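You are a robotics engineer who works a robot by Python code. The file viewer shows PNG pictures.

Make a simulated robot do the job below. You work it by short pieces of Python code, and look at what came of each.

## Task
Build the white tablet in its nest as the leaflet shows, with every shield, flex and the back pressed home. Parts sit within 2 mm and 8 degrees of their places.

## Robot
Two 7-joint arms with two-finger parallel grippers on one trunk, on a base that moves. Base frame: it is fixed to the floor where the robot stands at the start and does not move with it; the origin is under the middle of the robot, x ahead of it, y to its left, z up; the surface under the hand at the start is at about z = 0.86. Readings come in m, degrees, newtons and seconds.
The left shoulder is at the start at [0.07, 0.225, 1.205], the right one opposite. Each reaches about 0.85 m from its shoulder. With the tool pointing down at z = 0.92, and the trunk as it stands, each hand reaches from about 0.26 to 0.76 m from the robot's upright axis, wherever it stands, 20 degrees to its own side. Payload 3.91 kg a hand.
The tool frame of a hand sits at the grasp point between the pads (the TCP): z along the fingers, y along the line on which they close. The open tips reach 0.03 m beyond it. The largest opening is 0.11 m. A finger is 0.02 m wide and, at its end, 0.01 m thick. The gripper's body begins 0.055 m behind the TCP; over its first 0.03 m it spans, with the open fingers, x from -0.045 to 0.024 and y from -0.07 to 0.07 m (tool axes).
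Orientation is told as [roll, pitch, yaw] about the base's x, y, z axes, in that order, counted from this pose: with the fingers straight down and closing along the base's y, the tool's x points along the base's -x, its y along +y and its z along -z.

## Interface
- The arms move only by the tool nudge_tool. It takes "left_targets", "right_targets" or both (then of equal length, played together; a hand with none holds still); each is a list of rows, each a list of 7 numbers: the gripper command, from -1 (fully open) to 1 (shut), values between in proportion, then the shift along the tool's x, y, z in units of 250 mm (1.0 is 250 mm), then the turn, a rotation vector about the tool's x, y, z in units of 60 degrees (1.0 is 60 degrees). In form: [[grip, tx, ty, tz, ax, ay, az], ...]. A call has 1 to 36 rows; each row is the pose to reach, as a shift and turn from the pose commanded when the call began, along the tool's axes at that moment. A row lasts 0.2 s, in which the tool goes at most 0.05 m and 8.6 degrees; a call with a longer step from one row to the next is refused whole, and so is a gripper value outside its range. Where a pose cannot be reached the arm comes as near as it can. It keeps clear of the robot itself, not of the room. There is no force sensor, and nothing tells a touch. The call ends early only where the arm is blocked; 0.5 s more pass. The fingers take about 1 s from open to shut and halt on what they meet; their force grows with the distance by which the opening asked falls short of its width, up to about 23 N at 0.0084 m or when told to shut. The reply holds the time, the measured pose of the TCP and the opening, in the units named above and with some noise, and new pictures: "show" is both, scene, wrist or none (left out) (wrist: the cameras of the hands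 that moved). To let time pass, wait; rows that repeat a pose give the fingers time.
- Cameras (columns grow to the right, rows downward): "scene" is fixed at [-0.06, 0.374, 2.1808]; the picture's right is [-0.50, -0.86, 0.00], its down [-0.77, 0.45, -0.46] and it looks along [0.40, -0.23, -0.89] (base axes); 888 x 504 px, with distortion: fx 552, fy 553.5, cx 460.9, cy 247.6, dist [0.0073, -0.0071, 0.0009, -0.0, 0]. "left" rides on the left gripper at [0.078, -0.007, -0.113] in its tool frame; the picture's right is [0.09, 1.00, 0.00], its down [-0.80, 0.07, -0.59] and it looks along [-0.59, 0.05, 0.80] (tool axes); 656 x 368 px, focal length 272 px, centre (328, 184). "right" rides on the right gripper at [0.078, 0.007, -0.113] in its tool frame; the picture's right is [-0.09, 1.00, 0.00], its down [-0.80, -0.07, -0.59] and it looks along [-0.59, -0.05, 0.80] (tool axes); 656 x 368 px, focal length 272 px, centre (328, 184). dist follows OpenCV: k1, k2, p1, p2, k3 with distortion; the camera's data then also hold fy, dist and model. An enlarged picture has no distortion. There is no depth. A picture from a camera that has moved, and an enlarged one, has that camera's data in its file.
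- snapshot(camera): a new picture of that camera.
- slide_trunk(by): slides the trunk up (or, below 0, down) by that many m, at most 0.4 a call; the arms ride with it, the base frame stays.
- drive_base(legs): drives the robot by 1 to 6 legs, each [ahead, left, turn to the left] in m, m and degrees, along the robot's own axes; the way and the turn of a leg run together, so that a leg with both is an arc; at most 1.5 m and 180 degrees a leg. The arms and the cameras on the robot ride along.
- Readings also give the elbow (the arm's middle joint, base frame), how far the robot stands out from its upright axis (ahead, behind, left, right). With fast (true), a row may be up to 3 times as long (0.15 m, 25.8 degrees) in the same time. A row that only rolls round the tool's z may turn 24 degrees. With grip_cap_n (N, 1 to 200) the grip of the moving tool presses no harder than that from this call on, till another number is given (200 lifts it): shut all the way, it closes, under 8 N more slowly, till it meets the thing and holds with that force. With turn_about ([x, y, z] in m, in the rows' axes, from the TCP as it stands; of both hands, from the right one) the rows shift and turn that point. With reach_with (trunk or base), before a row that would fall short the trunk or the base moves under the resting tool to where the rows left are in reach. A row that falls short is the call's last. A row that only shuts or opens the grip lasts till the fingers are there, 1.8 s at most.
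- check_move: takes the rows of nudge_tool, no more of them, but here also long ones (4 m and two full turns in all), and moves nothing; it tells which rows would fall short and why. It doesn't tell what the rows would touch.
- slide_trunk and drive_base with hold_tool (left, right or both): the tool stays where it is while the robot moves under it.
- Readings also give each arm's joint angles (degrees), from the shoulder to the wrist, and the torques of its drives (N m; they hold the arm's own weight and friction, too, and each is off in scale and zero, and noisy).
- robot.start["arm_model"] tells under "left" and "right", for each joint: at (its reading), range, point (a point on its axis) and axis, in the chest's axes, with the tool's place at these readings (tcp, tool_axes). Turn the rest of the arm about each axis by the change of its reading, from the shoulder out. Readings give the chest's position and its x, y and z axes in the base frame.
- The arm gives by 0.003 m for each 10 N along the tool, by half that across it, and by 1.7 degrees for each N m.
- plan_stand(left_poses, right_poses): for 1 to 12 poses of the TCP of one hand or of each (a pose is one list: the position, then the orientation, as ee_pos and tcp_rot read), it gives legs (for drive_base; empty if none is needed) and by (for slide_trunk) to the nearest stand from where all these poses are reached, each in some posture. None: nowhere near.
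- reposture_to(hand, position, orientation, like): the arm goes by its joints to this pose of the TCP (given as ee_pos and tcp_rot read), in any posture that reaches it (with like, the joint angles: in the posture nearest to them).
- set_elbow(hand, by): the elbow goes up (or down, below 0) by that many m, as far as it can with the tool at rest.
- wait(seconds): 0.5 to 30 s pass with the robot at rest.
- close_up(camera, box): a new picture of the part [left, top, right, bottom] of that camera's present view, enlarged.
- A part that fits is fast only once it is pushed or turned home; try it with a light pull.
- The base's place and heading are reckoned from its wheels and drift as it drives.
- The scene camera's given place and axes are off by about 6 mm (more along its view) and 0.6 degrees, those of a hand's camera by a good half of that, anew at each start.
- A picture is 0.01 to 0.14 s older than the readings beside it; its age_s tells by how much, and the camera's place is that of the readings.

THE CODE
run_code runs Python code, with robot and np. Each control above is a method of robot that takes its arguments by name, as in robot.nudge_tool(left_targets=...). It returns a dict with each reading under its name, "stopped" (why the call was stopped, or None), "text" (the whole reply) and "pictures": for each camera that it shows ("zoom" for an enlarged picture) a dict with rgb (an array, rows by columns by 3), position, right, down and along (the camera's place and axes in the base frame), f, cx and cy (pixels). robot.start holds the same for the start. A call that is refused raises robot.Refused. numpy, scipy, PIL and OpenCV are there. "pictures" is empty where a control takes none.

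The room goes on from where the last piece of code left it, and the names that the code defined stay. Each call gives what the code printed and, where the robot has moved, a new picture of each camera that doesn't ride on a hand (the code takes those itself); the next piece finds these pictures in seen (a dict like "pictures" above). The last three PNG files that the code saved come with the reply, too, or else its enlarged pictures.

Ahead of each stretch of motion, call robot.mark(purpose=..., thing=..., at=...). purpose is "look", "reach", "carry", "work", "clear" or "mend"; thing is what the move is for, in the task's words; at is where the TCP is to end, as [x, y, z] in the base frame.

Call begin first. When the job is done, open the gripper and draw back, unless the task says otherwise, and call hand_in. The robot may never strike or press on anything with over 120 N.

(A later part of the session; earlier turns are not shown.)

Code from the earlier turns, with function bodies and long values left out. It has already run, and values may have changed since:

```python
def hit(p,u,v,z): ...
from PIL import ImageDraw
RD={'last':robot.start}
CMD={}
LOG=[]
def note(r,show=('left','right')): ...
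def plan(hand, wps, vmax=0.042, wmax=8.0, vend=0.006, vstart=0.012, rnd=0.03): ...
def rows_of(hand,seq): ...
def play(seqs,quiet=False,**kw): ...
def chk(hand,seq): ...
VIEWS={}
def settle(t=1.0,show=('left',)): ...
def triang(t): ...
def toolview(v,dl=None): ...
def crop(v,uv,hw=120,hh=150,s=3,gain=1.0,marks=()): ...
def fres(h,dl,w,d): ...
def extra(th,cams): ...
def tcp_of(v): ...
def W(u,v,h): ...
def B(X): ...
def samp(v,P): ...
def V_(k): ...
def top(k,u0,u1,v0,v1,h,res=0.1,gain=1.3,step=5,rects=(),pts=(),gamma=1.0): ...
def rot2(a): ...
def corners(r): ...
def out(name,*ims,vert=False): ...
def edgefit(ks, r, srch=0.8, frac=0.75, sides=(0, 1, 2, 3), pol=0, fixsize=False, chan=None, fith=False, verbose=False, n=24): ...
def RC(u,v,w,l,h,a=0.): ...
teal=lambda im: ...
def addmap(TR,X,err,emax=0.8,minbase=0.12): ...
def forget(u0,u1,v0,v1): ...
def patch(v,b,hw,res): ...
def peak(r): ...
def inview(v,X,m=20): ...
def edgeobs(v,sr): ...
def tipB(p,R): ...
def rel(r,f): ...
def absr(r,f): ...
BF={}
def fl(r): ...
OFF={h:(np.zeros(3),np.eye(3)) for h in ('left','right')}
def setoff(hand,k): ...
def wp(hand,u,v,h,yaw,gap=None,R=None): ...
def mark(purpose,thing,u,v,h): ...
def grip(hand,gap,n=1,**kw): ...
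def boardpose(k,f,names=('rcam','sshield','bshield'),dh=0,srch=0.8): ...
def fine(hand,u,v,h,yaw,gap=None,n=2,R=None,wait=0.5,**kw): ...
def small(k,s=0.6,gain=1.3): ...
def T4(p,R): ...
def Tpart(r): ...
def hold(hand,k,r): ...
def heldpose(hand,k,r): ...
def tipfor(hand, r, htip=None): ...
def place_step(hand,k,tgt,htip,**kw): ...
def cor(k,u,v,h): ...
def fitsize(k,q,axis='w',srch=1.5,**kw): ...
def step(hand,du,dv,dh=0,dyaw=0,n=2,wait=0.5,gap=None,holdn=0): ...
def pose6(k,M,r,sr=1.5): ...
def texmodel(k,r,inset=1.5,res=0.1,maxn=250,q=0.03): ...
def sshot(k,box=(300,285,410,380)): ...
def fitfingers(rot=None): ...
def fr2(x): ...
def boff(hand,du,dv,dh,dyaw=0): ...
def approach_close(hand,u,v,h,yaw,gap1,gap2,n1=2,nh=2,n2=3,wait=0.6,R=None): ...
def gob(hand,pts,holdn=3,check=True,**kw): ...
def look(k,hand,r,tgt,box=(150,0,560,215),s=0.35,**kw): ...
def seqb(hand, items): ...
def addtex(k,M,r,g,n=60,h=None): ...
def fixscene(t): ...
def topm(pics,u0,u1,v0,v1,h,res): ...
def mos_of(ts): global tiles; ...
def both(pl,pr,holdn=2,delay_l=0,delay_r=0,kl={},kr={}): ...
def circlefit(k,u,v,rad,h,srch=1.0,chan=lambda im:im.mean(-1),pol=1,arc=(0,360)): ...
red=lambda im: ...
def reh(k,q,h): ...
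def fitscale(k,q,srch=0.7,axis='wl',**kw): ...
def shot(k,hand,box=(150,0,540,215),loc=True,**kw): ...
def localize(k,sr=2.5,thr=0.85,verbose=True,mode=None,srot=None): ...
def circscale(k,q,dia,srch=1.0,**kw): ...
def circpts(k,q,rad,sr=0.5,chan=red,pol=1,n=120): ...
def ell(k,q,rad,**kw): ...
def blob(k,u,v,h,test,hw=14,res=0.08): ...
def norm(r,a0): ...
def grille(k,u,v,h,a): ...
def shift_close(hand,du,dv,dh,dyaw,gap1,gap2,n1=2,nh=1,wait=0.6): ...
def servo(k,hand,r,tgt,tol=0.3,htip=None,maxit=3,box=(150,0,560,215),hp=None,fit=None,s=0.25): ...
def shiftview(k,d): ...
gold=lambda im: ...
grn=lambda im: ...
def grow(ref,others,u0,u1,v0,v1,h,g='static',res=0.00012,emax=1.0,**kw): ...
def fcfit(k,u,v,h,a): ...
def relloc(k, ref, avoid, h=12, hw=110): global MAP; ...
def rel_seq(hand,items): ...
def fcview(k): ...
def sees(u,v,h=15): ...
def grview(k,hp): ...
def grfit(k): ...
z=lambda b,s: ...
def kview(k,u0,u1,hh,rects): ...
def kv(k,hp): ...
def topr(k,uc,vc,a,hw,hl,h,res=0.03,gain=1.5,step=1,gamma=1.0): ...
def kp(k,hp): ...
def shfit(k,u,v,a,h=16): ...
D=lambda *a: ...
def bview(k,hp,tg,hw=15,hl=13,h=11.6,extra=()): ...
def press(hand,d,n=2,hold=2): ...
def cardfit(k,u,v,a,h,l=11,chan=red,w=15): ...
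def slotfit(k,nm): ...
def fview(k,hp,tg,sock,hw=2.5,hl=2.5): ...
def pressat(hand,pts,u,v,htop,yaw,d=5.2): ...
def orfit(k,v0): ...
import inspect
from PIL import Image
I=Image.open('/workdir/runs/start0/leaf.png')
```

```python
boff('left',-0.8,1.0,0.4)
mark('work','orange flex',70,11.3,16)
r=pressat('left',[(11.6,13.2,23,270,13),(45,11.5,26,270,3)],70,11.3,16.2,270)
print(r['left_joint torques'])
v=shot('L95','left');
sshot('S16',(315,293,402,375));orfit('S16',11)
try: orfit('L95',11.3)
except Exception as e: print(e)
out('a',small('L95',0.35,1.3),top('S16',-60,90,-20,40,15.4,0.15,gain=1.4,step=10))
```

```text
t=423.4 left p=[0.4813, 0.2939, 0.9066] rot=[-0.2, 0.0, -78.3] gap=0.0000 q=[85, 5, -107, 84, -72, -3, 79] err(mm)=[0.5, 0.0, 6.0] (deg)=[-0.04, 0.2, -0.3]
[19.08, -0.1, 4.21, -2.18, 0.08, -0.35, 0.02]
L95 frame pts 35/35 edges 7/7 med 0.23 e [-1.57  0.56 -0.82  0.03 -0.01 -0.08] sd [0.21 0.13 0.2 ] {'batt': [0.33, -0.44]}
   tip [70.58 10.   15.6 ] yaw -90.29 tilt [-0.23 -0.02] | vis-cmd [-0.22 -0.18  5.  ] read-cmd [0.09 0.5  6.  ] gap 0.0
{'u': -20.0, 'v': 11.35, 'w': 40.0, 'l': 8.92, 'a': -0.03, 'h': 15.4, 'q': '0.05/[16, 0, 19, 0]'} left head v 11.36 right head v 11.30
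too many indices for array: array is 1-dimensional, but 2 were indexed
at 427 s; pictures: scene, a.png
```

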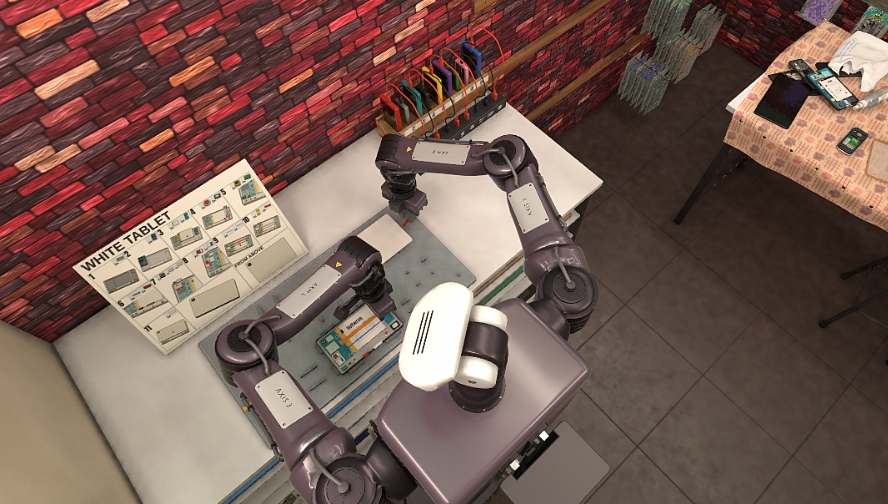

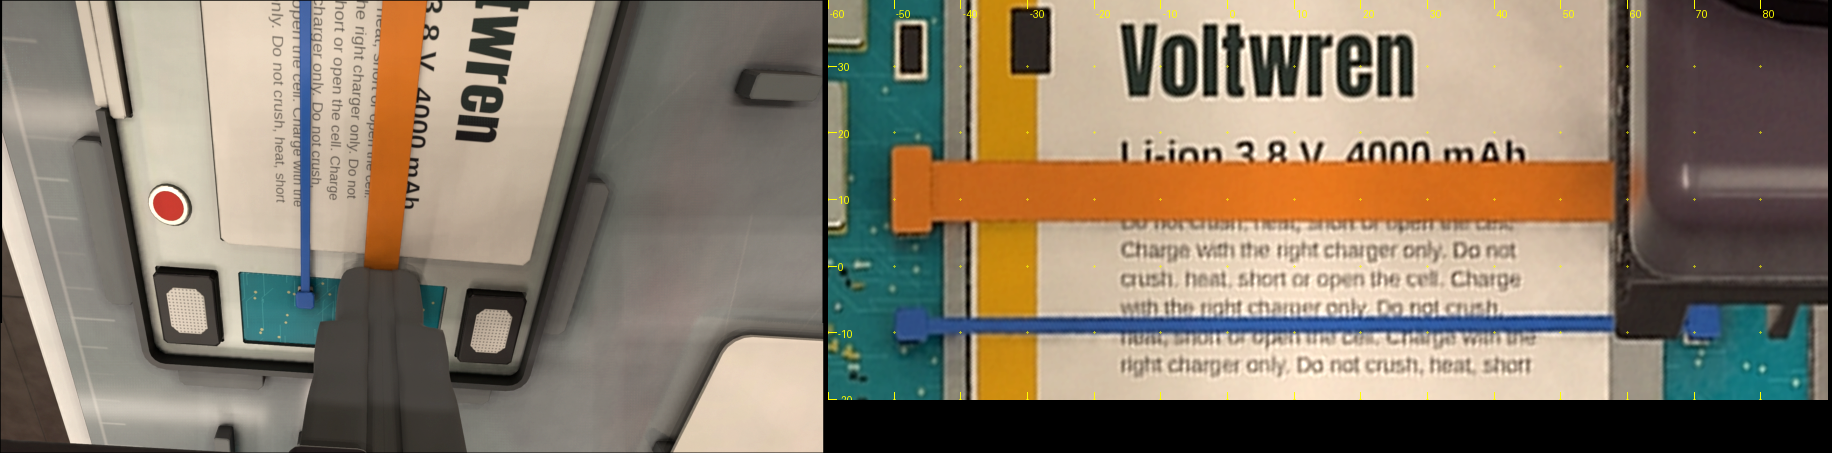

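```python
boff('left',-0.6,0.4,0.4)
mark('work','orange flex',-47,11.4,16)
r=pressat('left',[(70,10.9,25,270,0),(10,11.4,28,270,0)],-47,11.4,15.9,270)
print(r['left_joint torques'])
v=shot('L96','left');
sshot('S17',(315,293,402,375))
out('a',small('L96',0.35,1.3),top('S17',-60,100,-20,40,15.4,0.15,gain=1.4,step=10))
print(edgefit('S17',RC(45,11.3,40,9,15.4,0),srch=2.0,frac=0.95,sides=(0,2),chan=lambda im:im[...,0]-im[...,2],pol=1))
```

```text
t=429.6 left p=[0.4567, 0.4092, 0.9048] rot=[-0.1, 0.2, -78.2] gap=0.0000 q=[87, 25, -110, 98, -70, -6, 72] err(mm)=[-0.4, 0.5, 4.5] (deg)=[0.18, 0.14, -0.2]
[19.18, -0.59, 5.75, -0.69, 0.54, 0.1, 0.05]
L96 frame pts 54/57 edges 29/29 med 0.38 e [-0.36  0.63 -0.26  0.02  0.   -0.19] sd [0.05 0.05 0.08] {'board': [0.07, -0.14]}
   tip [-47.39  11.34  15.49] yaw -90.35 tilt [-0.23  0.18] | vis-cmd [-0.9   0.47  5.19] read-cmd [-0.6  -0.29  4.5 ] gap 0.0
{'u': 45.0, 'v': 11.91, 'w': 40.0, 'l': 9.0, 'a': 0.29, 'h': 15.4, 'q': '0.03/[24, 0, 21, 0]'}
at 433 s; pictures: scene, a.png
```

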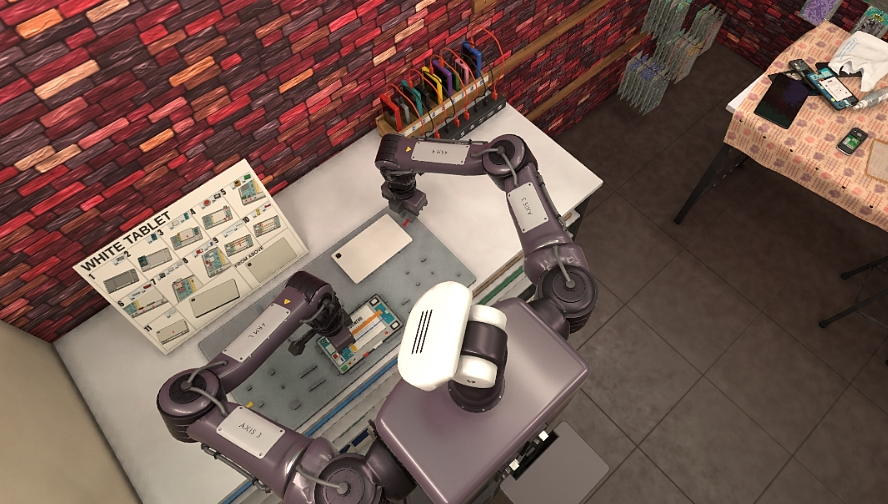

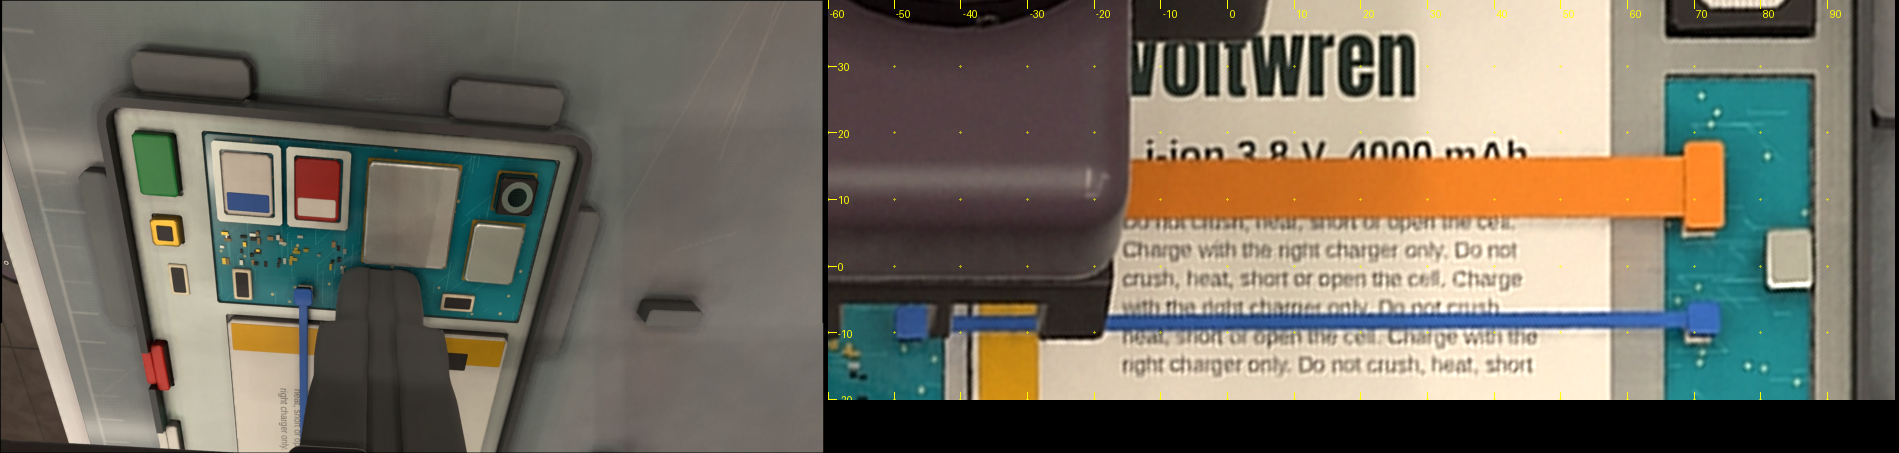

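```python
blue=lambda im:im[...,2]-im[...,0]
for k in ('S16','S17'):
    u0=10 if k=='S16' else 28
    print(k,edgefit(k,RC(u0,11.5,76,9,15.0,0),srch=1.5,frac=0.95,sides=(0,2),chan=lambda im:im[...,0]-im[...,2],pol=1))
    print(k,edgefit(k,RC(u0,-8.5,76,2.4,15.0,0),srch=1.0,frac=0.95,sides=(0,2),chan=blue,pol=1))
print(edgefit('S17',RC(71.6,11.9,6,13,15.5,0),srch=1.0,sides=(0,1,2),chan=lambda im:im[...,0]-im[...,2],pol=1))
print(edgefit('S17',RC(71.6,-8,5,5,15.0,0),srch=1.0,sides=(0,1,2),chan=lambda im:im[...,2]-im[...,1],pol=1))
print(edgefit('S16',RC(-47.3,11.4,6,13,15.5,0),srch=1.0,sides=(0,3,2),chan=lambda im:im[...,0]-im[...,2],pol=1))
print(edgefit('S16',RC(-47.3,-8.6,5,5,15.0,0),srch=1.0,sides=(0,3,2),chan=lambda im:im[...,2]-im[...,1],pol=1))
print(sees(-297.8,35.7,10))
print([ (k,BF[k]) for k in BF])
sshot('S18',(235,392,265,418))
out('a',top('S18',-330,-265,10,60,10,0.1,gain=1.3,step=5),top('L58',-320,-275,20,50,10,0.06,gain=1.3,step=5))
```

```text
S16 {'u': 10.0, 'v': 11.5, 'w': 76.0, 'l': 8.92, 'a': 0.0, 'h': 15.0, 'q': '0.05/[21, 0, 24, 0]'}
S16 {'u': 10.0, 'v': -8.54, 'w': 76.0, 'l': 2.34, 'a': 0.22, 'h': 15.0, 'q': '0.04/[22, 0, 22, 0]'}
S17 {'u': 28.0, 'v': 11.97, 'w': 76.0, 'l': 9.05, 'a': 0.27, 'h': 15.0, 'q': '0.04/[18, 0, 23, 0]'}
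S17 {'u': 28.0, 'v': -8.0, 'w': 76.0, 'l': 2.35, 'a': 0.37, 'h': 15.0, 'q': '0.03/[24, 0, 22, 0]'}
{'u': 71.44, 'v': 12.26, 'w': 5.98, 'l': 13.0, 'a': 0.67, 'h': 15.5, 'q': '0.07/[16, 21, 15, 0]'}
{'u': 71.43, 'v': -7.51, 'w': 4.98, 'l': 4.99, 'a': 1.6, 'h': 15.0, 'q': '0.09/[12, 15, 13, 0]'}
{'u': -47.48, 'v': 11.47, 'w': 6.02, 'l': 13.21, 'a': -0.13, 'h': 15.5, 'q': '0.07/[15, 0, 14, 23]'}
{'u': -47.39, 'v': -8.52, 'w': 5.0, 'l': 4.94, 'a': 0.53, 'h': 15.0, 'q': '0.09/[15, 0, 18, 15]'}
[('L59', 151, [-48.0, 28.0, 141.0]), ('L60', 151, [-48.0, 28.0, 141.0]), ('L58', 153, [-47.0, 26.0, 143.0]), ('S1', 1417, [196.0, -540.0, 1296.0]), ('S0', 1417, [196.0, -540.0, 1296.0]), ('S5', 1417, [196.0, -540.0, 1296.0])]
[('rcam', {'u': -14, 'v': 33, 'w': 9.94, 'l': 9.94, 'a': 0, 'h': 15.63, 'q': '0.01/[72, 72, 72, 72]'}), ('sshield', {'u': 2, 'v': 31, 'w': 16.94, 'l': 13.95, 'a': 0, 'h': 15.63, 'q': '0.01/[72, 72, 69, 72]'}), ('bshield', {'u': -6, 'v': 8, 'w': 26.93, 'l': 22.95, 'a': 0, 'h': 15.68, 'q': '0.02/[72, 71, 72, 72]'}), ('slot1', {'u': -11, 'v': -15, 'w': 15.59, 'l': 11.57, 'a': 0, 'h': 16.79, 'q': '0.01/[72, 72, 72, 72]'}), ('slot2', {'u': -11, 'v': -32, 'w': 15.57, 'l': 12.56, 'a': 0, 'h': 16.82, 'q': '0.01/[72, 72, 72, 72]'}), ('cRed', {'u': 17, 'v': 24, 'w': 5.02, 'l': 9.0, 'a': 0, 'h': 16.37, 'q': '0.03/[72, 72, 72, 72]'}), ('cOr', {'u': 17, 'v': 2, 'w': 4.99, 'l': 11.95, 'a': 0, 'h': 16.45, 'q': '0.03/[70, 70, 66, 67]'}), ('cCoax', {'u': 17, 'v': -18, 'w': 3.98, 'l': 3.97, 'a': 0, 'h': 16.27, 'q': '0.04/[57, 72, 63, 53]'}), ('cYel', {'u': 16, 'v': -35, 'w': 9.04, 'l': 5.05, 'a': 0, 'h': 16.5, 'q': '0.04/[58, 69, 48, 48]'})]
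at 433 s; pictures: a.png
```

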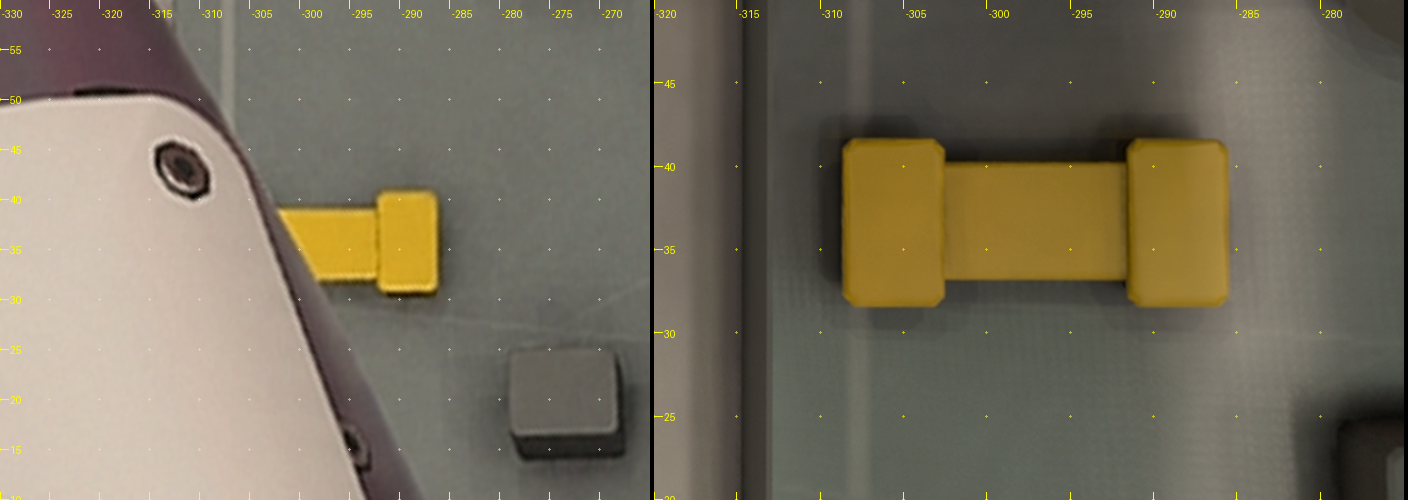

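```python
tv=toolview(VIEWS['L94'])
Y,Z=np.meshgrid(np.arange(-22,22,0.06),np.arange(33,5,-0.06))
P=np.stack([np.full_like(Y,10),Y,Z],-1)/1000
im=samp(tv,P);I=Image.fromarray((im.astype(float)*1.8).clip(0,255).astype(np.uint8));d=ImageDraw.Draw(I)
for y in range(-22,22,2):
    for zz in range(6,34,2):
        x_,y_=(y+22)/0.06,(33-zz)/0.06;d.ellipse([x_-1,y_-1,x_+1,y_+1],fill=(255,255,0))
    d.text(((y+22)/0.06,0),str(y),fill=(255,255,0))
for zz in range(6,34,2): d.text((0,(33-zz)/0.06),str(zz),fill=(255,255,0))
out('a',np.array(I),top('L96',-80,-25,-58,-12,12.4,0.06,gain=1.4,step=5))
print(edgefit('L96',RC(-48.3,-25.6,9,5,12.4,0),srch=0.8,pol=1))
print(edgefit('L96',RC(-48.5,-42.5,9,5,12.4,0),srch=0.8))
print(sees(-48.5,-42.5,12)[:12])
```

```text
{'u': -48.42, 'v': -25.43, 'w': 9.02, 'l': 5.03, 'a': -0.14, 'h': 12.4, 'q': '0.01/[24, 24, 24, 24]'}
{'u': -48.98, 'v': -41.99, 'w': 8.52, 'l': 4.44, 'a': -0.19, 'h': 12.4, 'q': '0.00/[23, 19, 24, 24]'}
[('R53', 139, [-10.0, -7.0, 139.0]), ('R51', 140, [-10.0, -2.0, 140.0]), ('R52', 140, [-11.0, -7.0, 140.0]), ('R54', 140, [-10.0, -7.0, 140.0]), ('L84', 143, [-12.0, 27.0, 141.0]), ('L83', 144, [-13.0, 27.0, 142.0]), ('R50', 145, [-11.0, -1.0, 145.0]), ('L82', 146, [-13.0, 28.0, 143.0]), ('L36', 147, [-46.0, -15.0, 140.0]), ('L35', 148, [-46.0, -15.0, 140.0]), ('L91', 148, [-13.0, 46.0, 141.0]), ('L34', 149, [-46.0, -14.0, 142.0])]
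at 433 s; pictures: a.png
```

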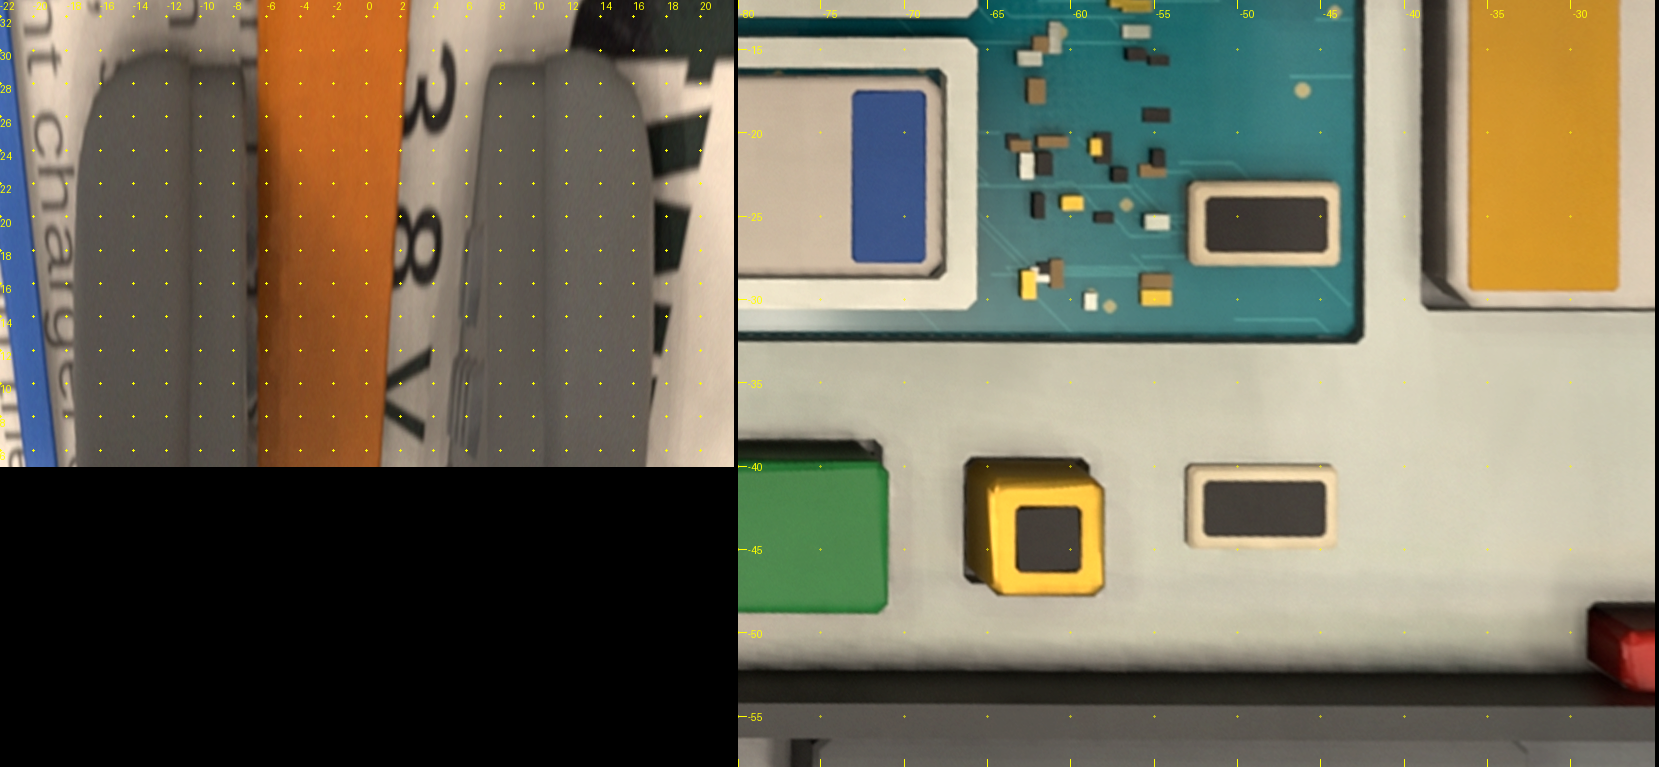

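```python
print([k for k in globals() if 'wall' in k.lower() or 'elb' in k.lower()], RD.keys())
yel=lambda im:im[...,0]-im[...,2]
for uu,sd in ((-305.6,(0,2,3)),(-288.6,(0,1,2))):
    print(fitscale('L58',RC(uu,36.7,6,10,10,0),axis='l',sides=sd,chan=yel,pol=1))
print(edgefit('L58',RC(-297.1,36.7,23,10,10,0),sides=(1,3),chan=yel,pol=1))
print(edgefit('L58',RC(-297.1,36.7,10,7,9.5,0),sides=(0,2),chan=yel,pol=1))
for k in ('L58','L59','L60','L61','L62','L63','L64','L65','L66'):
    if k in VIEWS: print(k,tipB(*VIEWS[k]['tcp']).round(1),VIEWS[k].keys() if k=='L58' else '')
print(RD['last']['left_elbow'],B(np.array(RD['last']['left_elbow'])))
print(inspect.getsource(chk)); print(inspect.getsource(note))
sshot('S19',(0,290,260,504))
out('a',small('S19',0.45,1.2),top('S1',-315,-280,22,50,10,0.06,gain=1.3,step=5))
```

```text
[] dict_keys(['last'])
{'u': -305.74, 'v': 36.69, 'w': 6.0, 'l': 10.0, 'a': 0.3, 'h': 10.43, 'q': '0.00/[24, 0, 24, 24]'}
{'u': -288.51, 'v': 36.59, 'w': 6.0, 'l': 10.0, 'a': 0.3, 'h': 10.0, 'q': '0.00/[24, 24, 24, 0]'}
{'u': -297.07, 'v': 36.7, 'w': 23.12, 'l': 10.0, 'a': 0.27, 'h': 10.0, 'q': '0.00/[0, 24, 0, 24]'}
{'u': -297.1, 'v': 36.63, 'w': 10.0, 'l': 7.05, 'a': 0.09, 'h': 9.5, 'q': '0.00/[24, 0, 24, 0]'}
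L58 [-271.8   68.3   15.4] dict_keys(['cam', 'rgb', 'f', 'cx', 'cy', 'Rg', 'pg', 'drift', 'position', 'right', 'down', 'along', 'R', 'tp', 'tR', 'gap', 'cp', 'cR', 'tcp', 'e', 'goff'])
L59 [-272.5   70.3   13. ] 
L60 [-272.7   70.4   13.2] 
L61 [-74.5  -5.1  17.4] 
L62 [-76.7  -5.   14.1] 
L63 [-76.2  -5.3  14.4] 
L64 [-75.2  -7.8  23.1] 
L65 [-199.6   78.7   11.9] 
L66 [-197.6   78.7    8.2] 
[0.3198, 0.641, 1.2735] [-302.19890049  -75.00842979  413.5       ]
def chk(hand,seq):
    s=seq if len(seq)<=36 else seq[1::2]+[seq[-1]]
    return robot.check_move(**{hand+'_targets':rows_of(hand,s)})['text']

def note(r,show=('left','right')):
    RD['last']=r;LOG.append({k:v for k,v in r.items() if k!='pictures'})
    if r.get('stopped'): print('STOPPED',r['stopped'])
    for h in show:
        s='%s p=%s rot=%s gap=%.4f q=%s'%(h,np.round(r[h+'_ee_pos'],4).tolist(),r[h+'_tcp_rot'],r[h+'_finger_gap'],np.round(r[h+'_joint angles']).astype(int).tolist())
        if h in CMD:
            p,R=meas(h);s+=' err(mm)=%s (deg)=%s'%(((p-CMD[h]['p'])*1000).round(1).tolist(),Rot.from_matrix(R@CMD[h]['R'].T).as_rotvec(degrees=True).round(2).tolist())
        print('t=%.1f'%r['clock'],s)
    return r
at 433 s; pictures: a.png
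```

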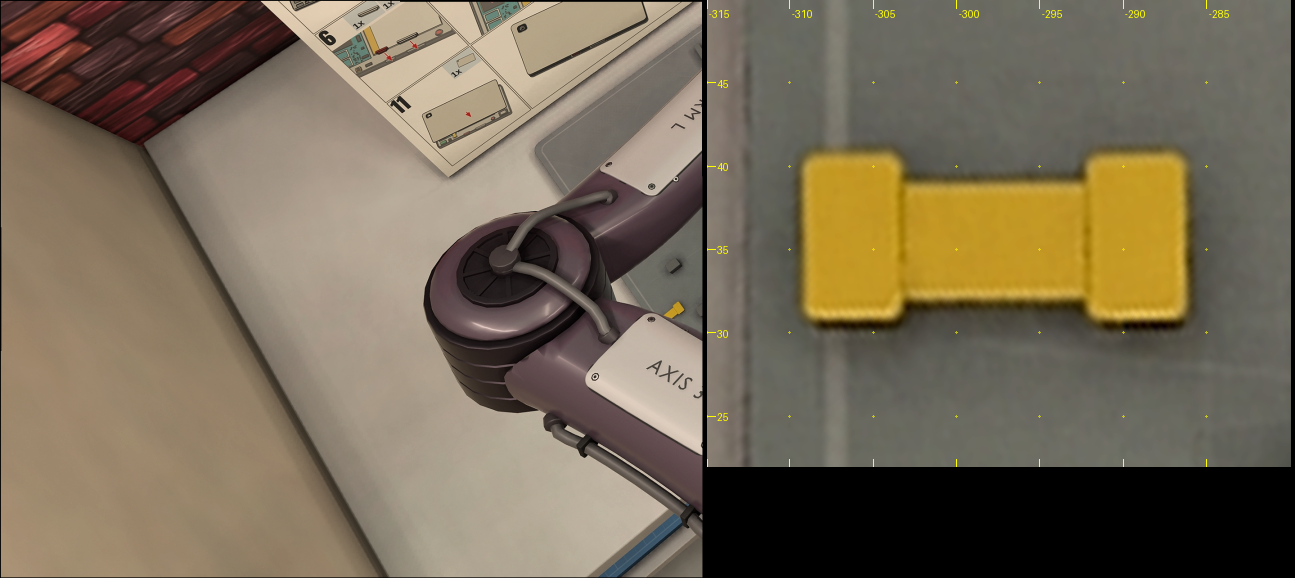

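```python
v=VIEWS['S19'];s=v['rgb'].shape[1]/702
for x,y in ((143,148),(260,350),(385,575)):
    print(B(hit(v,x*s,y*s,0.86)).round(0))
seen_=set()
for r in LOG:
    if 'left_elbow' in r:
        e=B(np.array(r['left_elbow']));p=B(np.array(r['left_ee_pos']))
        if p[0]<-180:
            key=tuple((p/10).round())
            if key not in seen_: seen_.add(key);print(round(r['clock']),p.round(0),round(r['left_tcp_rot'][2]-12),e.round(0),np.round(r['left_joint angles']).astype(int).tolist())
```

```text
[-579.  491.   -0.]
[-577.  249.   -0.]
[-578.   15.   -0.]
13 [-196.   -4.  279.] -90 [-411. -203.  577.] [134, 51, -123, 119, -80, 24, 63]
59 [-245.  -50.  100.] -142 [-458. -220.  464.] [99, 67, -118, 121, -71, -7, 0]
68 [-245.  -50.  100.] -142 [-458. -220.  464.] [99, 67, -118, 121, -71, -7, 0]
80 [-246.  -56.   40.] -50 [-451. -215.  429.] [86, 65, -116, 116, -64, -14, 87]
93 [-235.  198.   89.] -80 [-299.  -75.  448.] [96, 25, -124, 54, -66, 22, 43]
94 [-234.  198.   91.] -80 [-299.  -76.  450.] [96, 25, -124, 54, -66, 22, 42]
182 [-245.  214.   54.] -76 [-276.  -67.  421.] [90, 19, -127, 42, -63, 26, 43]
189 [-213.  153.   39.] 158 [-321.  -86.  444.] [92, 29, -125, 68, -58, 14, -70]
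213 [-215.  -37.   45.] -86 [-434. -183.  432.] [90, 58, -117, 114, -65, -11, 57]
215 [-214.  -37.   45.] -87 [-434. -182.  433.] [90, 58, -117, 114, -65, -11, 57]
218 [-212.  -34.   46.] -87 [-432. -177.  430.] [90, 57, -117, 114, -65, -11, 57]
222 [-212.  -41.   51.] -87 [-434. -182.  435.] [91, 58, -117, 116, -66, -11, 58]
274 [-213.   19.   46.] -86 [-411. -155.  436.] [88, 51, -114, 102, -64, -6, 53]
298 [-272.   68.   45.] -89 [-409. -149.  443.] [92, 51, -119, 89, -62, 1, 39]
299 [-272.   70.   42.] -89 [-406. -150.  442.] [91, 50, -119, 88, -62, 2, 39]
325 [-198.   79.   41.] 147 [-363. -111.  457.] [97, 38, -126, 90, -59, 5, -72]
357 [-198.   81.   51.] 147 [-365. -114.  458.] [98, 39, -125, 90, -60, 6, -72]
at 433 s; pictures: none, as the robot has not moved
```

```python
v=shot('R67','right',mode='static')
print(OFF['right'][0],B(CMD['right']['p']+CMD['right']['R'][:,2]*0.03))
out('a',small('R67',0.35,1.0),topr('R67',286.6,171.9,13,16,10,10,res=0.03,gain=1.3))
print(sees(286.6,171.9,10)[:12])
```

```text
R67 static pts 0/0 edges 0/0 med -1.00 e [0. 0. 0. 0. 0. 0.] sd [1. 1. 1.] {}
   tip [292.98 170.66  27.63] yaw 104.92 tilt [ 0.25 -0.19] | vis-cmd [ 1.24  0.51 -0.37] read-cmd [ 0.17 -0.08  0.8 ] gap 19.0
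[-0.00045977  0.00072014  0.        ] [291.8 170.3  28. ]
[('R66', 175, [79.0, 17.0, 155.0]), ('R67', 175, [79.0, 16.0, 156.0]), ('R2', 399, [-248.0, -175.0, 259.0]), ('R1', 469, [-79.0, -189.0, 422.0]), ('S1', 1512, [-388.0, -676.0, 1296.0]), ('S0', 1512, [-388.0, -676.0, 1296.0]), ('S7', 1512, [-388.0, -676.0, 1296.0])]
at 433 s; pictures: a.png
```

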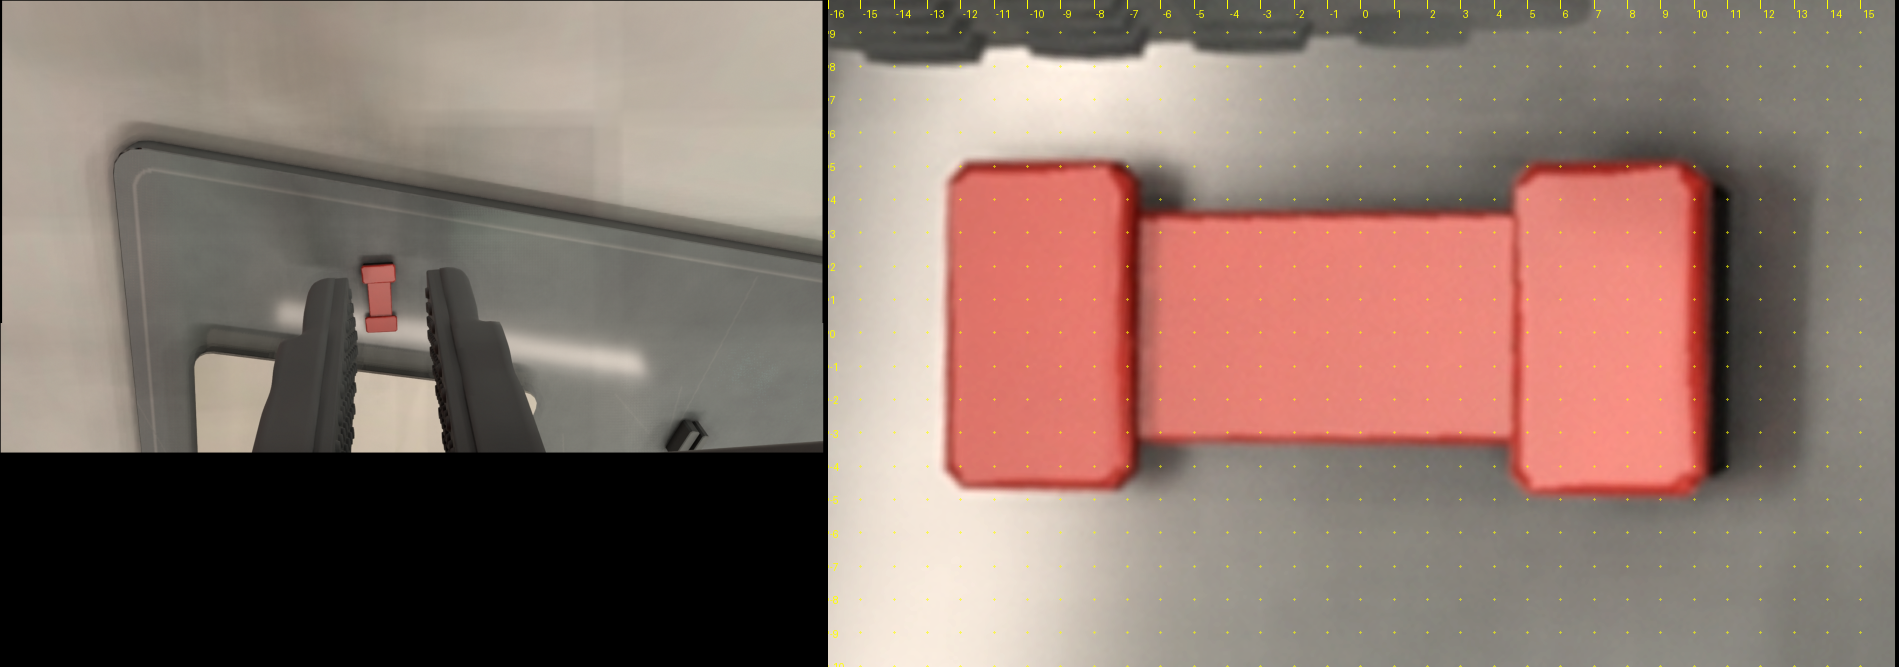

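```python
rd=lambda im:im[...,0]-im[...,1]
c0=np.array([286.6,171.9]);e=rot2(13)@[1,0];n_=rot2(13)@[0,1]
for k in ('R67',):
    p=c0+7.5*e+0.15*n_;A=fitscale(k,RC(p[0],p[1],6,10,10,13),axis='l',sides=(0,2,3),chan=rd,pol=1);print(A)
    p=c0-9.5*e+0.2*n_;A2=fitscale(k,RC(p[0],p[1],6,10,10,13),axis='l',sides=(0,2,3),chan=rd,pol=1);print(A2)
    p=c0-1*e+0.2*n_;print(fitscale(k,RC(p[0],p[1],10,7,10,13),axis='l',sides=(0,2),chan=rd,pol=1))
    print(np.hypot(A['u']-A2['u'],A['v']-A2['v']),np.degrees(np.arctan2(A['v']-A2['v'],A['u']-A2['u'])))
sshot('S20',(400,212,424,230))
out('a',top('S20',268,305,158,186,9.5,0.05,gain=1.3,step=5),top('S0',268,305,158,186,9.5,0.05,gain=1.3,step=5))
# earlier mat contacts
for k in VIEWS:
    if k[0] in 'LR' and 'tcp' in VIEWS[k] and 'cp' in VIEWS[k]:
        t=tipB(*VIEWS[k]['tcp']);c=tipB(VIEWS[k]['cp'],VIEWS[k]['cR'])
        if t[2]<10.5: print(k,t.round(1),c.round(1),round(VIEWS[k]['gap']*1000,1))
```

```text
{'u': 293.87, 'v': 173.71, 'w': 6.0, 'l': 10.0, 'a': 13.19, 'h': 10.0, 'q': '0.02/[24, 0, 24, 24]'}
{'u': 275.58, 'v': 169.63, 'w': 6.0, 'l': 10.0, 'a': 12.79, 'h': 6.98, 'q': '0.02/[24, 0, 24, 24]'}
{'u': 285.25, 'v': 171.77, 'w': 10.0, 'l': 7.0, 'a': 12.87, 'h': 9.33, 'q': '0.02/[24, 0, 24, 0]'}
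18.73954375111627 12.575235951185094
L22 [-246.3  -56.6   10.3] [-245.1  -56.4   10.9] 25.2
L23 [-246.5  -57.     9.9] [-245.1  -56.4   10.9] 15.6
L29 [-213.6  152.8   10. ] [-213.1  152.    11. ] 14.1
R56 [172.3 -28.7   8.6] [173.5 -28.4   8.9] 21.0
R57 [172.3 -29.1   6.8] [173.5 -28.4   8.7] 15.7
L66 [-197.6   78.7    8.2] [-195.6   78.7    8.2] 18.2
L67 [-196.9   79.2    8.3] [-195.9   78.9    7.6] 9.8
L68 [-197.6   79.7    8.6] [-195.9   78.9    8. ] 15.9
L69 [-197.8   79.9    8.6] [-197.1   79.7    7.8] 15.9
L70 [-198.9   79.6    8.6] [-197.1   79.7    7.8] 13.8
L71 [-198.3   79.7    8.2] [-197.1   79.7    7.4] 14.9
L72 [-198.4   79.8    8.2] [-197.1   79.7    6.4] 15.1
L73 [-198.4   79.8    8.1] [-197.1   79.7    6.6] 11.8
at 433 s; pictures: a.png
```

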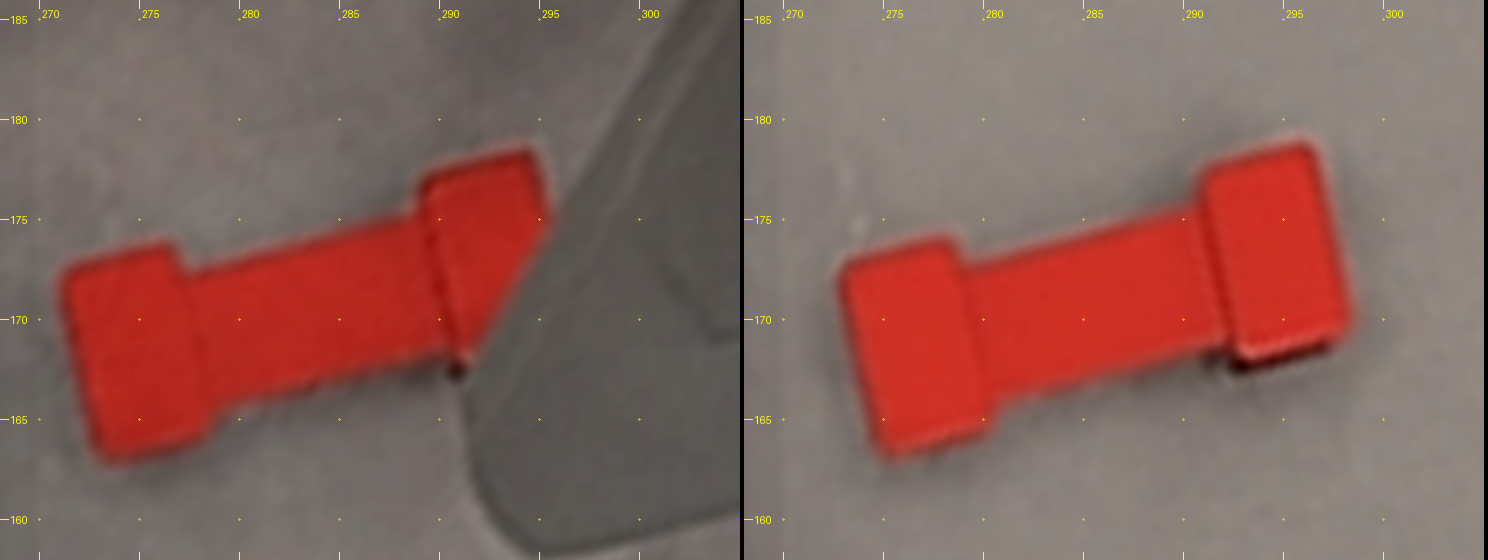

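```python
boff('left',-1.0,0.3,0);boff('right',0,0,0)
mark('reach','yellow flex and red flex',-302.7,36.6,12)
cl=CMD['left'];t=tipB(cl['p'],cl['R'])
sl=plan('left',[wp('left',*p) for p in [(t[0]-1,t[1]+0.3,42,270,0),(-290,36.6,42,270,15),(-302.7,36.6,26,270.2,15),(-302.7,36.6,12.3,270.2,15)]],vend=0.003,rnd=0.02)
sr=plan('right',[wp('right',*p) for p in [(289.8,172.7,18,103,15),(289.8,172.7,12.6,103,15)]],vend=0.003,vstart=0.004)
c=CMD['right'];sr=[(c['p'],c['R'],c['g'])]*(len(sl)-len(sr))+sr
print(len(sl),robot.check_move(left_targets=rows_of('left',sl),right_targets=rows_of('right',sr))['text'][:300])
r=play({'left':sl+[sl[-1]]*2,'right':sr+[sr[-1]]*2})
print(B(np.array(r['left_elbow'])))
shot('L97','left',mode='static');shot('R68','right',mode='static')
out('a',small('L97',0.35,1.3),small('R68',0.35,1.0))
```

```text
11 every row is in reach
t=437.0 left p=[0.4288, 0.6655, 0.9041] rot=[0.1, 0.0, -78.0] gap=0.0148 q=[91, 60, -116, 95, -64, -2, 35] err(mm)=[0.0, 1.8, 1.8] (deg)=[0.02, -0.1, -0.2]
t=437.0 right p=[0.6849, 0.1143, 0.9029] rot=[0.0, 0.0, 115.2] gap=0.0150 q=[87, 29, -114, 59, -66, 11, 20] err(mm)=[-0.3, 0.9, 0.3] (deg)=[0.0, 0.0, 0.2]
[-440.12523649 -184.72960295  434.        ]
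L97 static pts 0/0 edges 0/0 med -1.00 e [0. 0. 0. 0. 0. 0.] sd [1. 1. 1.] {}
   tip [-303.7    37.05   13.64] yaw -89.89 tilt [-0.08  0.04] | vis-cmd [-1.98  0.8   1.34] read-cmd [-1.8  0.4  1.8] gap 14.8
R68 static pts 0/0 edges 0/0 med -1.00 e [0. 0. 0. 0. 0. 0.] sd [1. 1. 1.] {}
   tip [288.87 173.23  12.  ] yaw 103.20 tilt [ 0.14 -0.09] | vis-cmd [-0.9   0.62 -0.6 ] read-cmd [-0.9  -0.09  0.3 ] gap 15.0
at 437 s; pictures: scene, a.png
```

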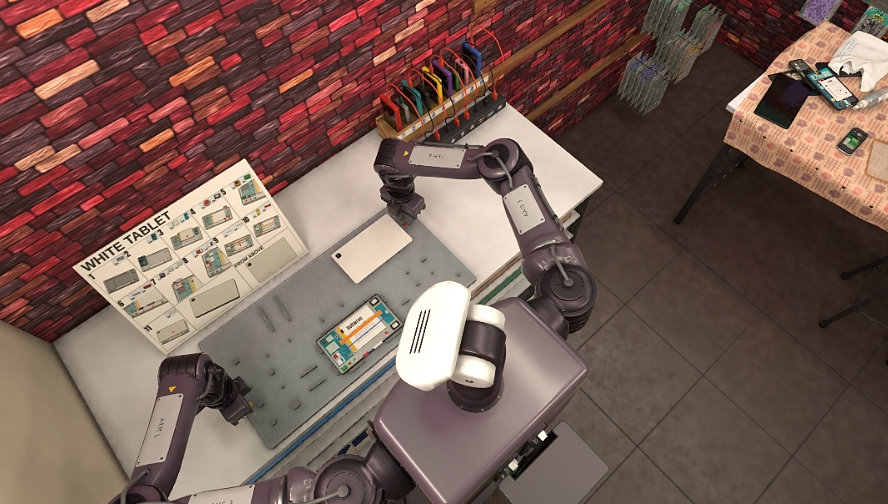

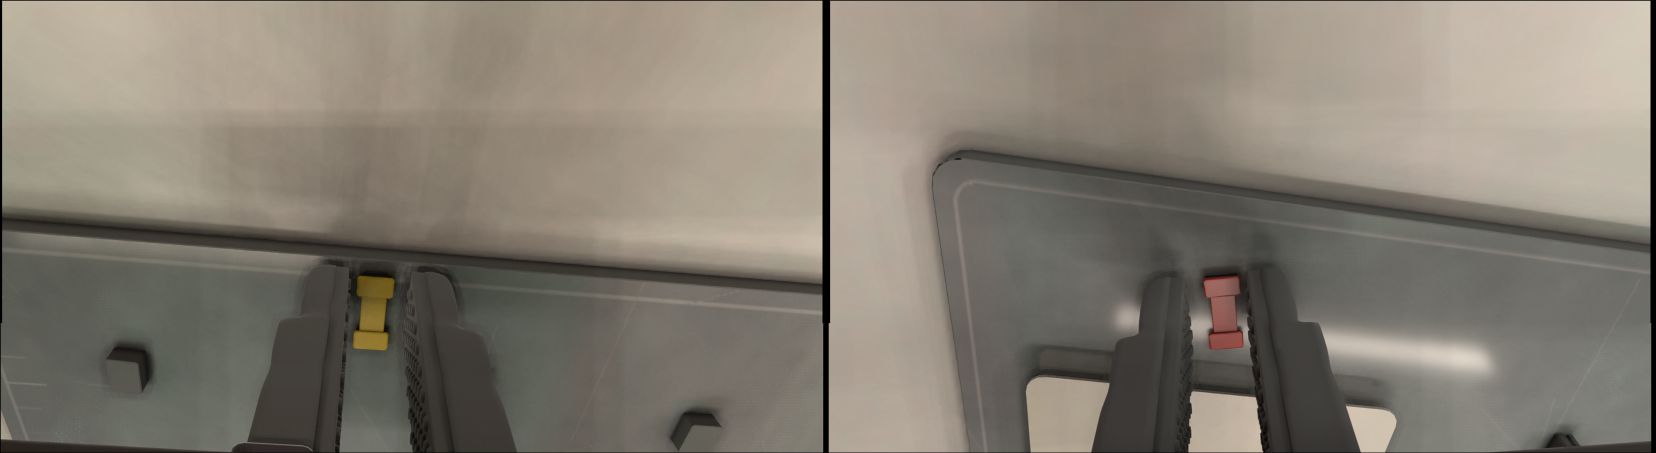

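```python
def heads(k,u,v,a,d,ch,h1=10.2,h2=10.2):
    # u,v: camera-side head; a: direction from other head to it
    e=rot2(a)@[1,0]
    A=fitscale(k,RC(u,v,6,10,h1,a),srch=1.5,axis='l',sides=(0,2,3),chan=ch,pol=1)
    A2=fitscale(k,RC(A['u']-d*e[0],A['v']-d*e[1],6,10,h2,a),srch=1.5,axis='l',sides=(0,2,3),chan=ch,pol=1)
    t=tipB(*VIEWS[k]['tcp']);print(A,'\n',A2)
    q=rot2(-a)@(np.array([A['u'],A['v']])-t[:2]);print('  head rel tip along %.2f across %.2f dh %.2f | dist %.2f angle %.2f'%(q[0],q[1],A['h']-t[2],np.hypot(A['u']-A2['u'],A['v']-A2['v']),np.degrees(np.arctan2(A['v']-A2['v'],A['u']-A2['u']))%360))
    return A,A2
relloc('L97','L58',None,8.3) if False else None
Y1,Y2=heads('L97',-305.6,36.7,180.2,17,yel)
R1,R2=heads('R68',293,174,13,18,rd,10.5,9.2)
out('a',top('L97',-316,-282,26,47,10.2,0.04,rects=[Y1,Y2],step=2),topr('R68',285,172,13,16,10,10,res=0.04,gain=1.3))
```

```text
{'u': -306.46, 'v': 36.26, 'w': 6.0, 'l': 10.0, 'a': 180.51, 'h': 10.2, 'q': '0.01/[24, 0, 24, 24]'} 
 {'u': -289.39, 'v': 36.27, 'w': 6.0, 'l': 9.99, 'a': 180.42, 'h': 10.2, 'q': '0.01/[24, 0, 24, 24]'}
  head rel tip along 2.76 across 0.78 dh -3.44 | dist 17.07 angle 180.03
{'u': 293.67, 'v': 172.74, 'w': 6.0, 'l': 10.0, 'a': 13.47, 'h': 9.52, 'q': '0.02/[24, 0, 23, 24]'} 
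 {'u': 275.28, 'v': 168.59, 'w': 6.0, 'l': 10.0, 'a': 12.89, 'h': 6.47, 'q': '0.01/[24, 0, 23, 24]'}
  head rel tip along 4.57 across -1.56 dh -2.48 | dist 18.85 angle 12.72
at 437 s; pictures: a.png
```

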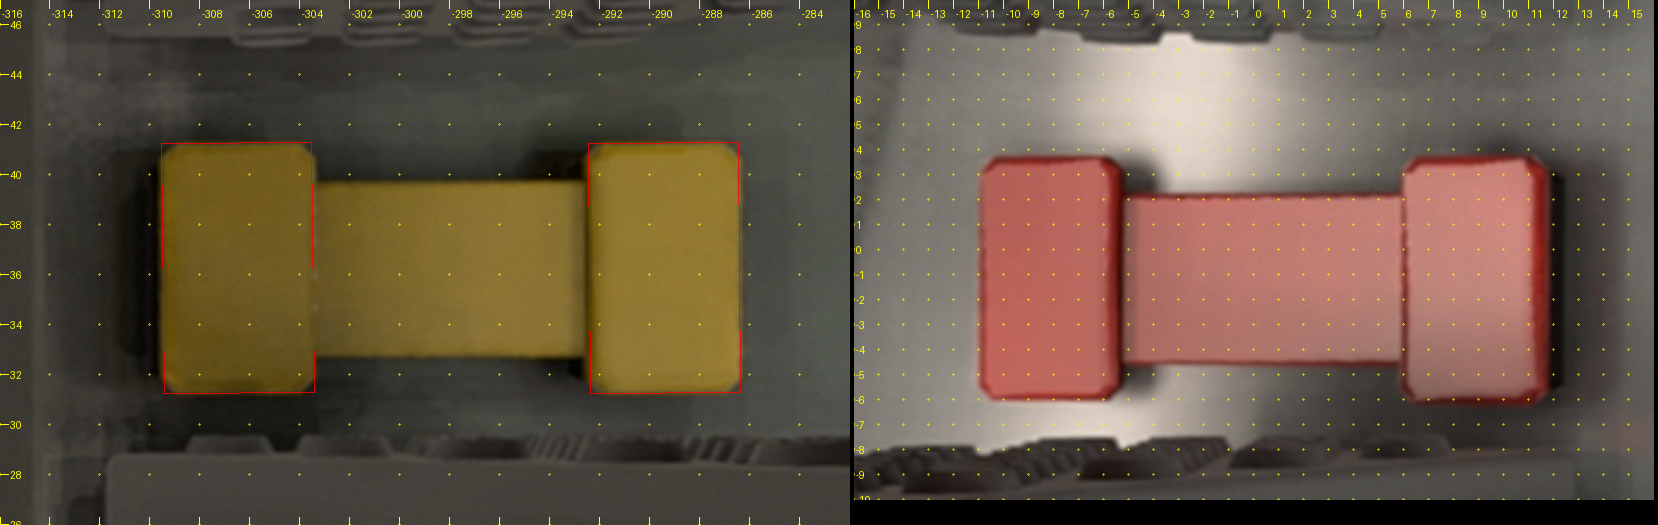

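```python
mark('reach','yellow flex and red flex',-303.5,36.3,8.4)
sl=rel_seq('left',[(0,-0.7,-2.5,None),(0,-0.78,-5.3,None),(0,-0.78,-5.3,None)])
sr=rel_seq('right',[(1.7,-1.1,-1.8,None),(1.8,-1.2,-4.6,None),(1.8,-1.2,-4.6,None)])
r=play({'left':sl,'right':sr});settle(0.5,('left','right'))
shot('L98','left',loc=False);relloc('L98','L97',None,8.3);shot('R69','right',loc=False);relloc('R69','R68',None,8.3)
Y1,Y2=heads('L98',-306.4,36.3,180.2,17,yel)
R1,R2=heads('R69',293.6,172.8,13,18,rd,10.5,9.2)
out('a',small('L98',0.35,1.3),small('R69',0.35,1.0))
```

```text
t=438.4 left p=[0.4282, 0.6635, 0.8974] rot=[0.0, 0.0, -78.0] gap=0.0147 q=[90, 59, -116, 95, -64, -2, 35] err(mm)=[0.2, 0.0, 0.4] (deg)=[0.0, 0.0, -0.2]
t=438.4 right p=[0.6843, 0.1133, 0.8977] rot=[0.0, 0.0, 115.2] gap=0.0150 q=[87, 29, -114, 59, -66, 10, 20] err(mm)=[-0.1, 1.9, -0.3] (deg)=[0.0, 0.0, 0.2]
t=439.2 left p=[0.4282, 0.6635, 0.8974] rot=[0.1, 0.0, -78.0] gap=0.0147 q=[90, 59, -116, 95, -64, -2, 35] err(mm)=[0.2, 0.0, 0.4] (deg)=[0.02, -0.1, -0.2]
t=439.2 right p=[0.6842, 0.1133, 0.8977] rot=[0.0, 0.0, 115.2] gap=0.0150 q=[87, 29, -114, 59, -66, 10, 20] err(mm)=[-0.2, 1.9, -0.3] (deg)=[0.0, 0.0, 0.2]
L98 static pts 8/8 edges 0/0 med 0.57 e [ 0.29 -0.61 -0.2  -0.    0.01  0.01] sd [0.12 0.12 0.13] {}
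   tip [-302.7    36.27    7.9 ] yaw -89.93 tilt [-0.07  0.07] | vis-cmd [-0.96  0.79  0.9 ] read-cmd [0.03 0.18 0.4 ] gap 14.7
R69 static pts 2/2 edges 0/0 med 0.07 e [ 0.11  0.43  0.19  0.   -0.    0.  ] sd [0.3  0.38 0.87] {}
   tip [289.69 171.86   8.03] yaw 103.14 tilt [ 0.02 -0.1 ] | vis-cmd [-1.86  0.39  0.03] read-cmd [-1.87  0.21 -0.3 ] gap 15.0
{'u': -306.29, 'v': 36.29, 'w': 6.0, 'l': 10.0, 'a': 180.58, 'h': 9.79, 'q': '0.02/[24, 0, 24, 24]'} 
 {'u': -289.26, 'v': 36.28, 'w': 6.0, 'l': 10.0, 'a': 180.31, 'h': 9.93, 'q': '0.01/[24, 0, 24, 24]'}
  head rel tip along 3.59 across -0.04 dh 1.89 | dist 17.03 angle 179.97
{'u': 293.04, 'v': 172.27, 'w': 6.0, 'l': 10.0, 'a': 13.11, 'h': 9.96, 'q': '0.01/[24, 0, 24, 24]'} 
 {'u': 275.13, 'v': 168.27, 'w': 6.0, 'l': 10.0, 'a': 13.08, 'h': 7.82, 'q': '0.01/[24, 0, 24, 24]'}
  head rel tip along 3.35 across -0.36 dh 1.93 | dist 18.35 angle 12.59
at 449 s; pictures: scene, a.png
```

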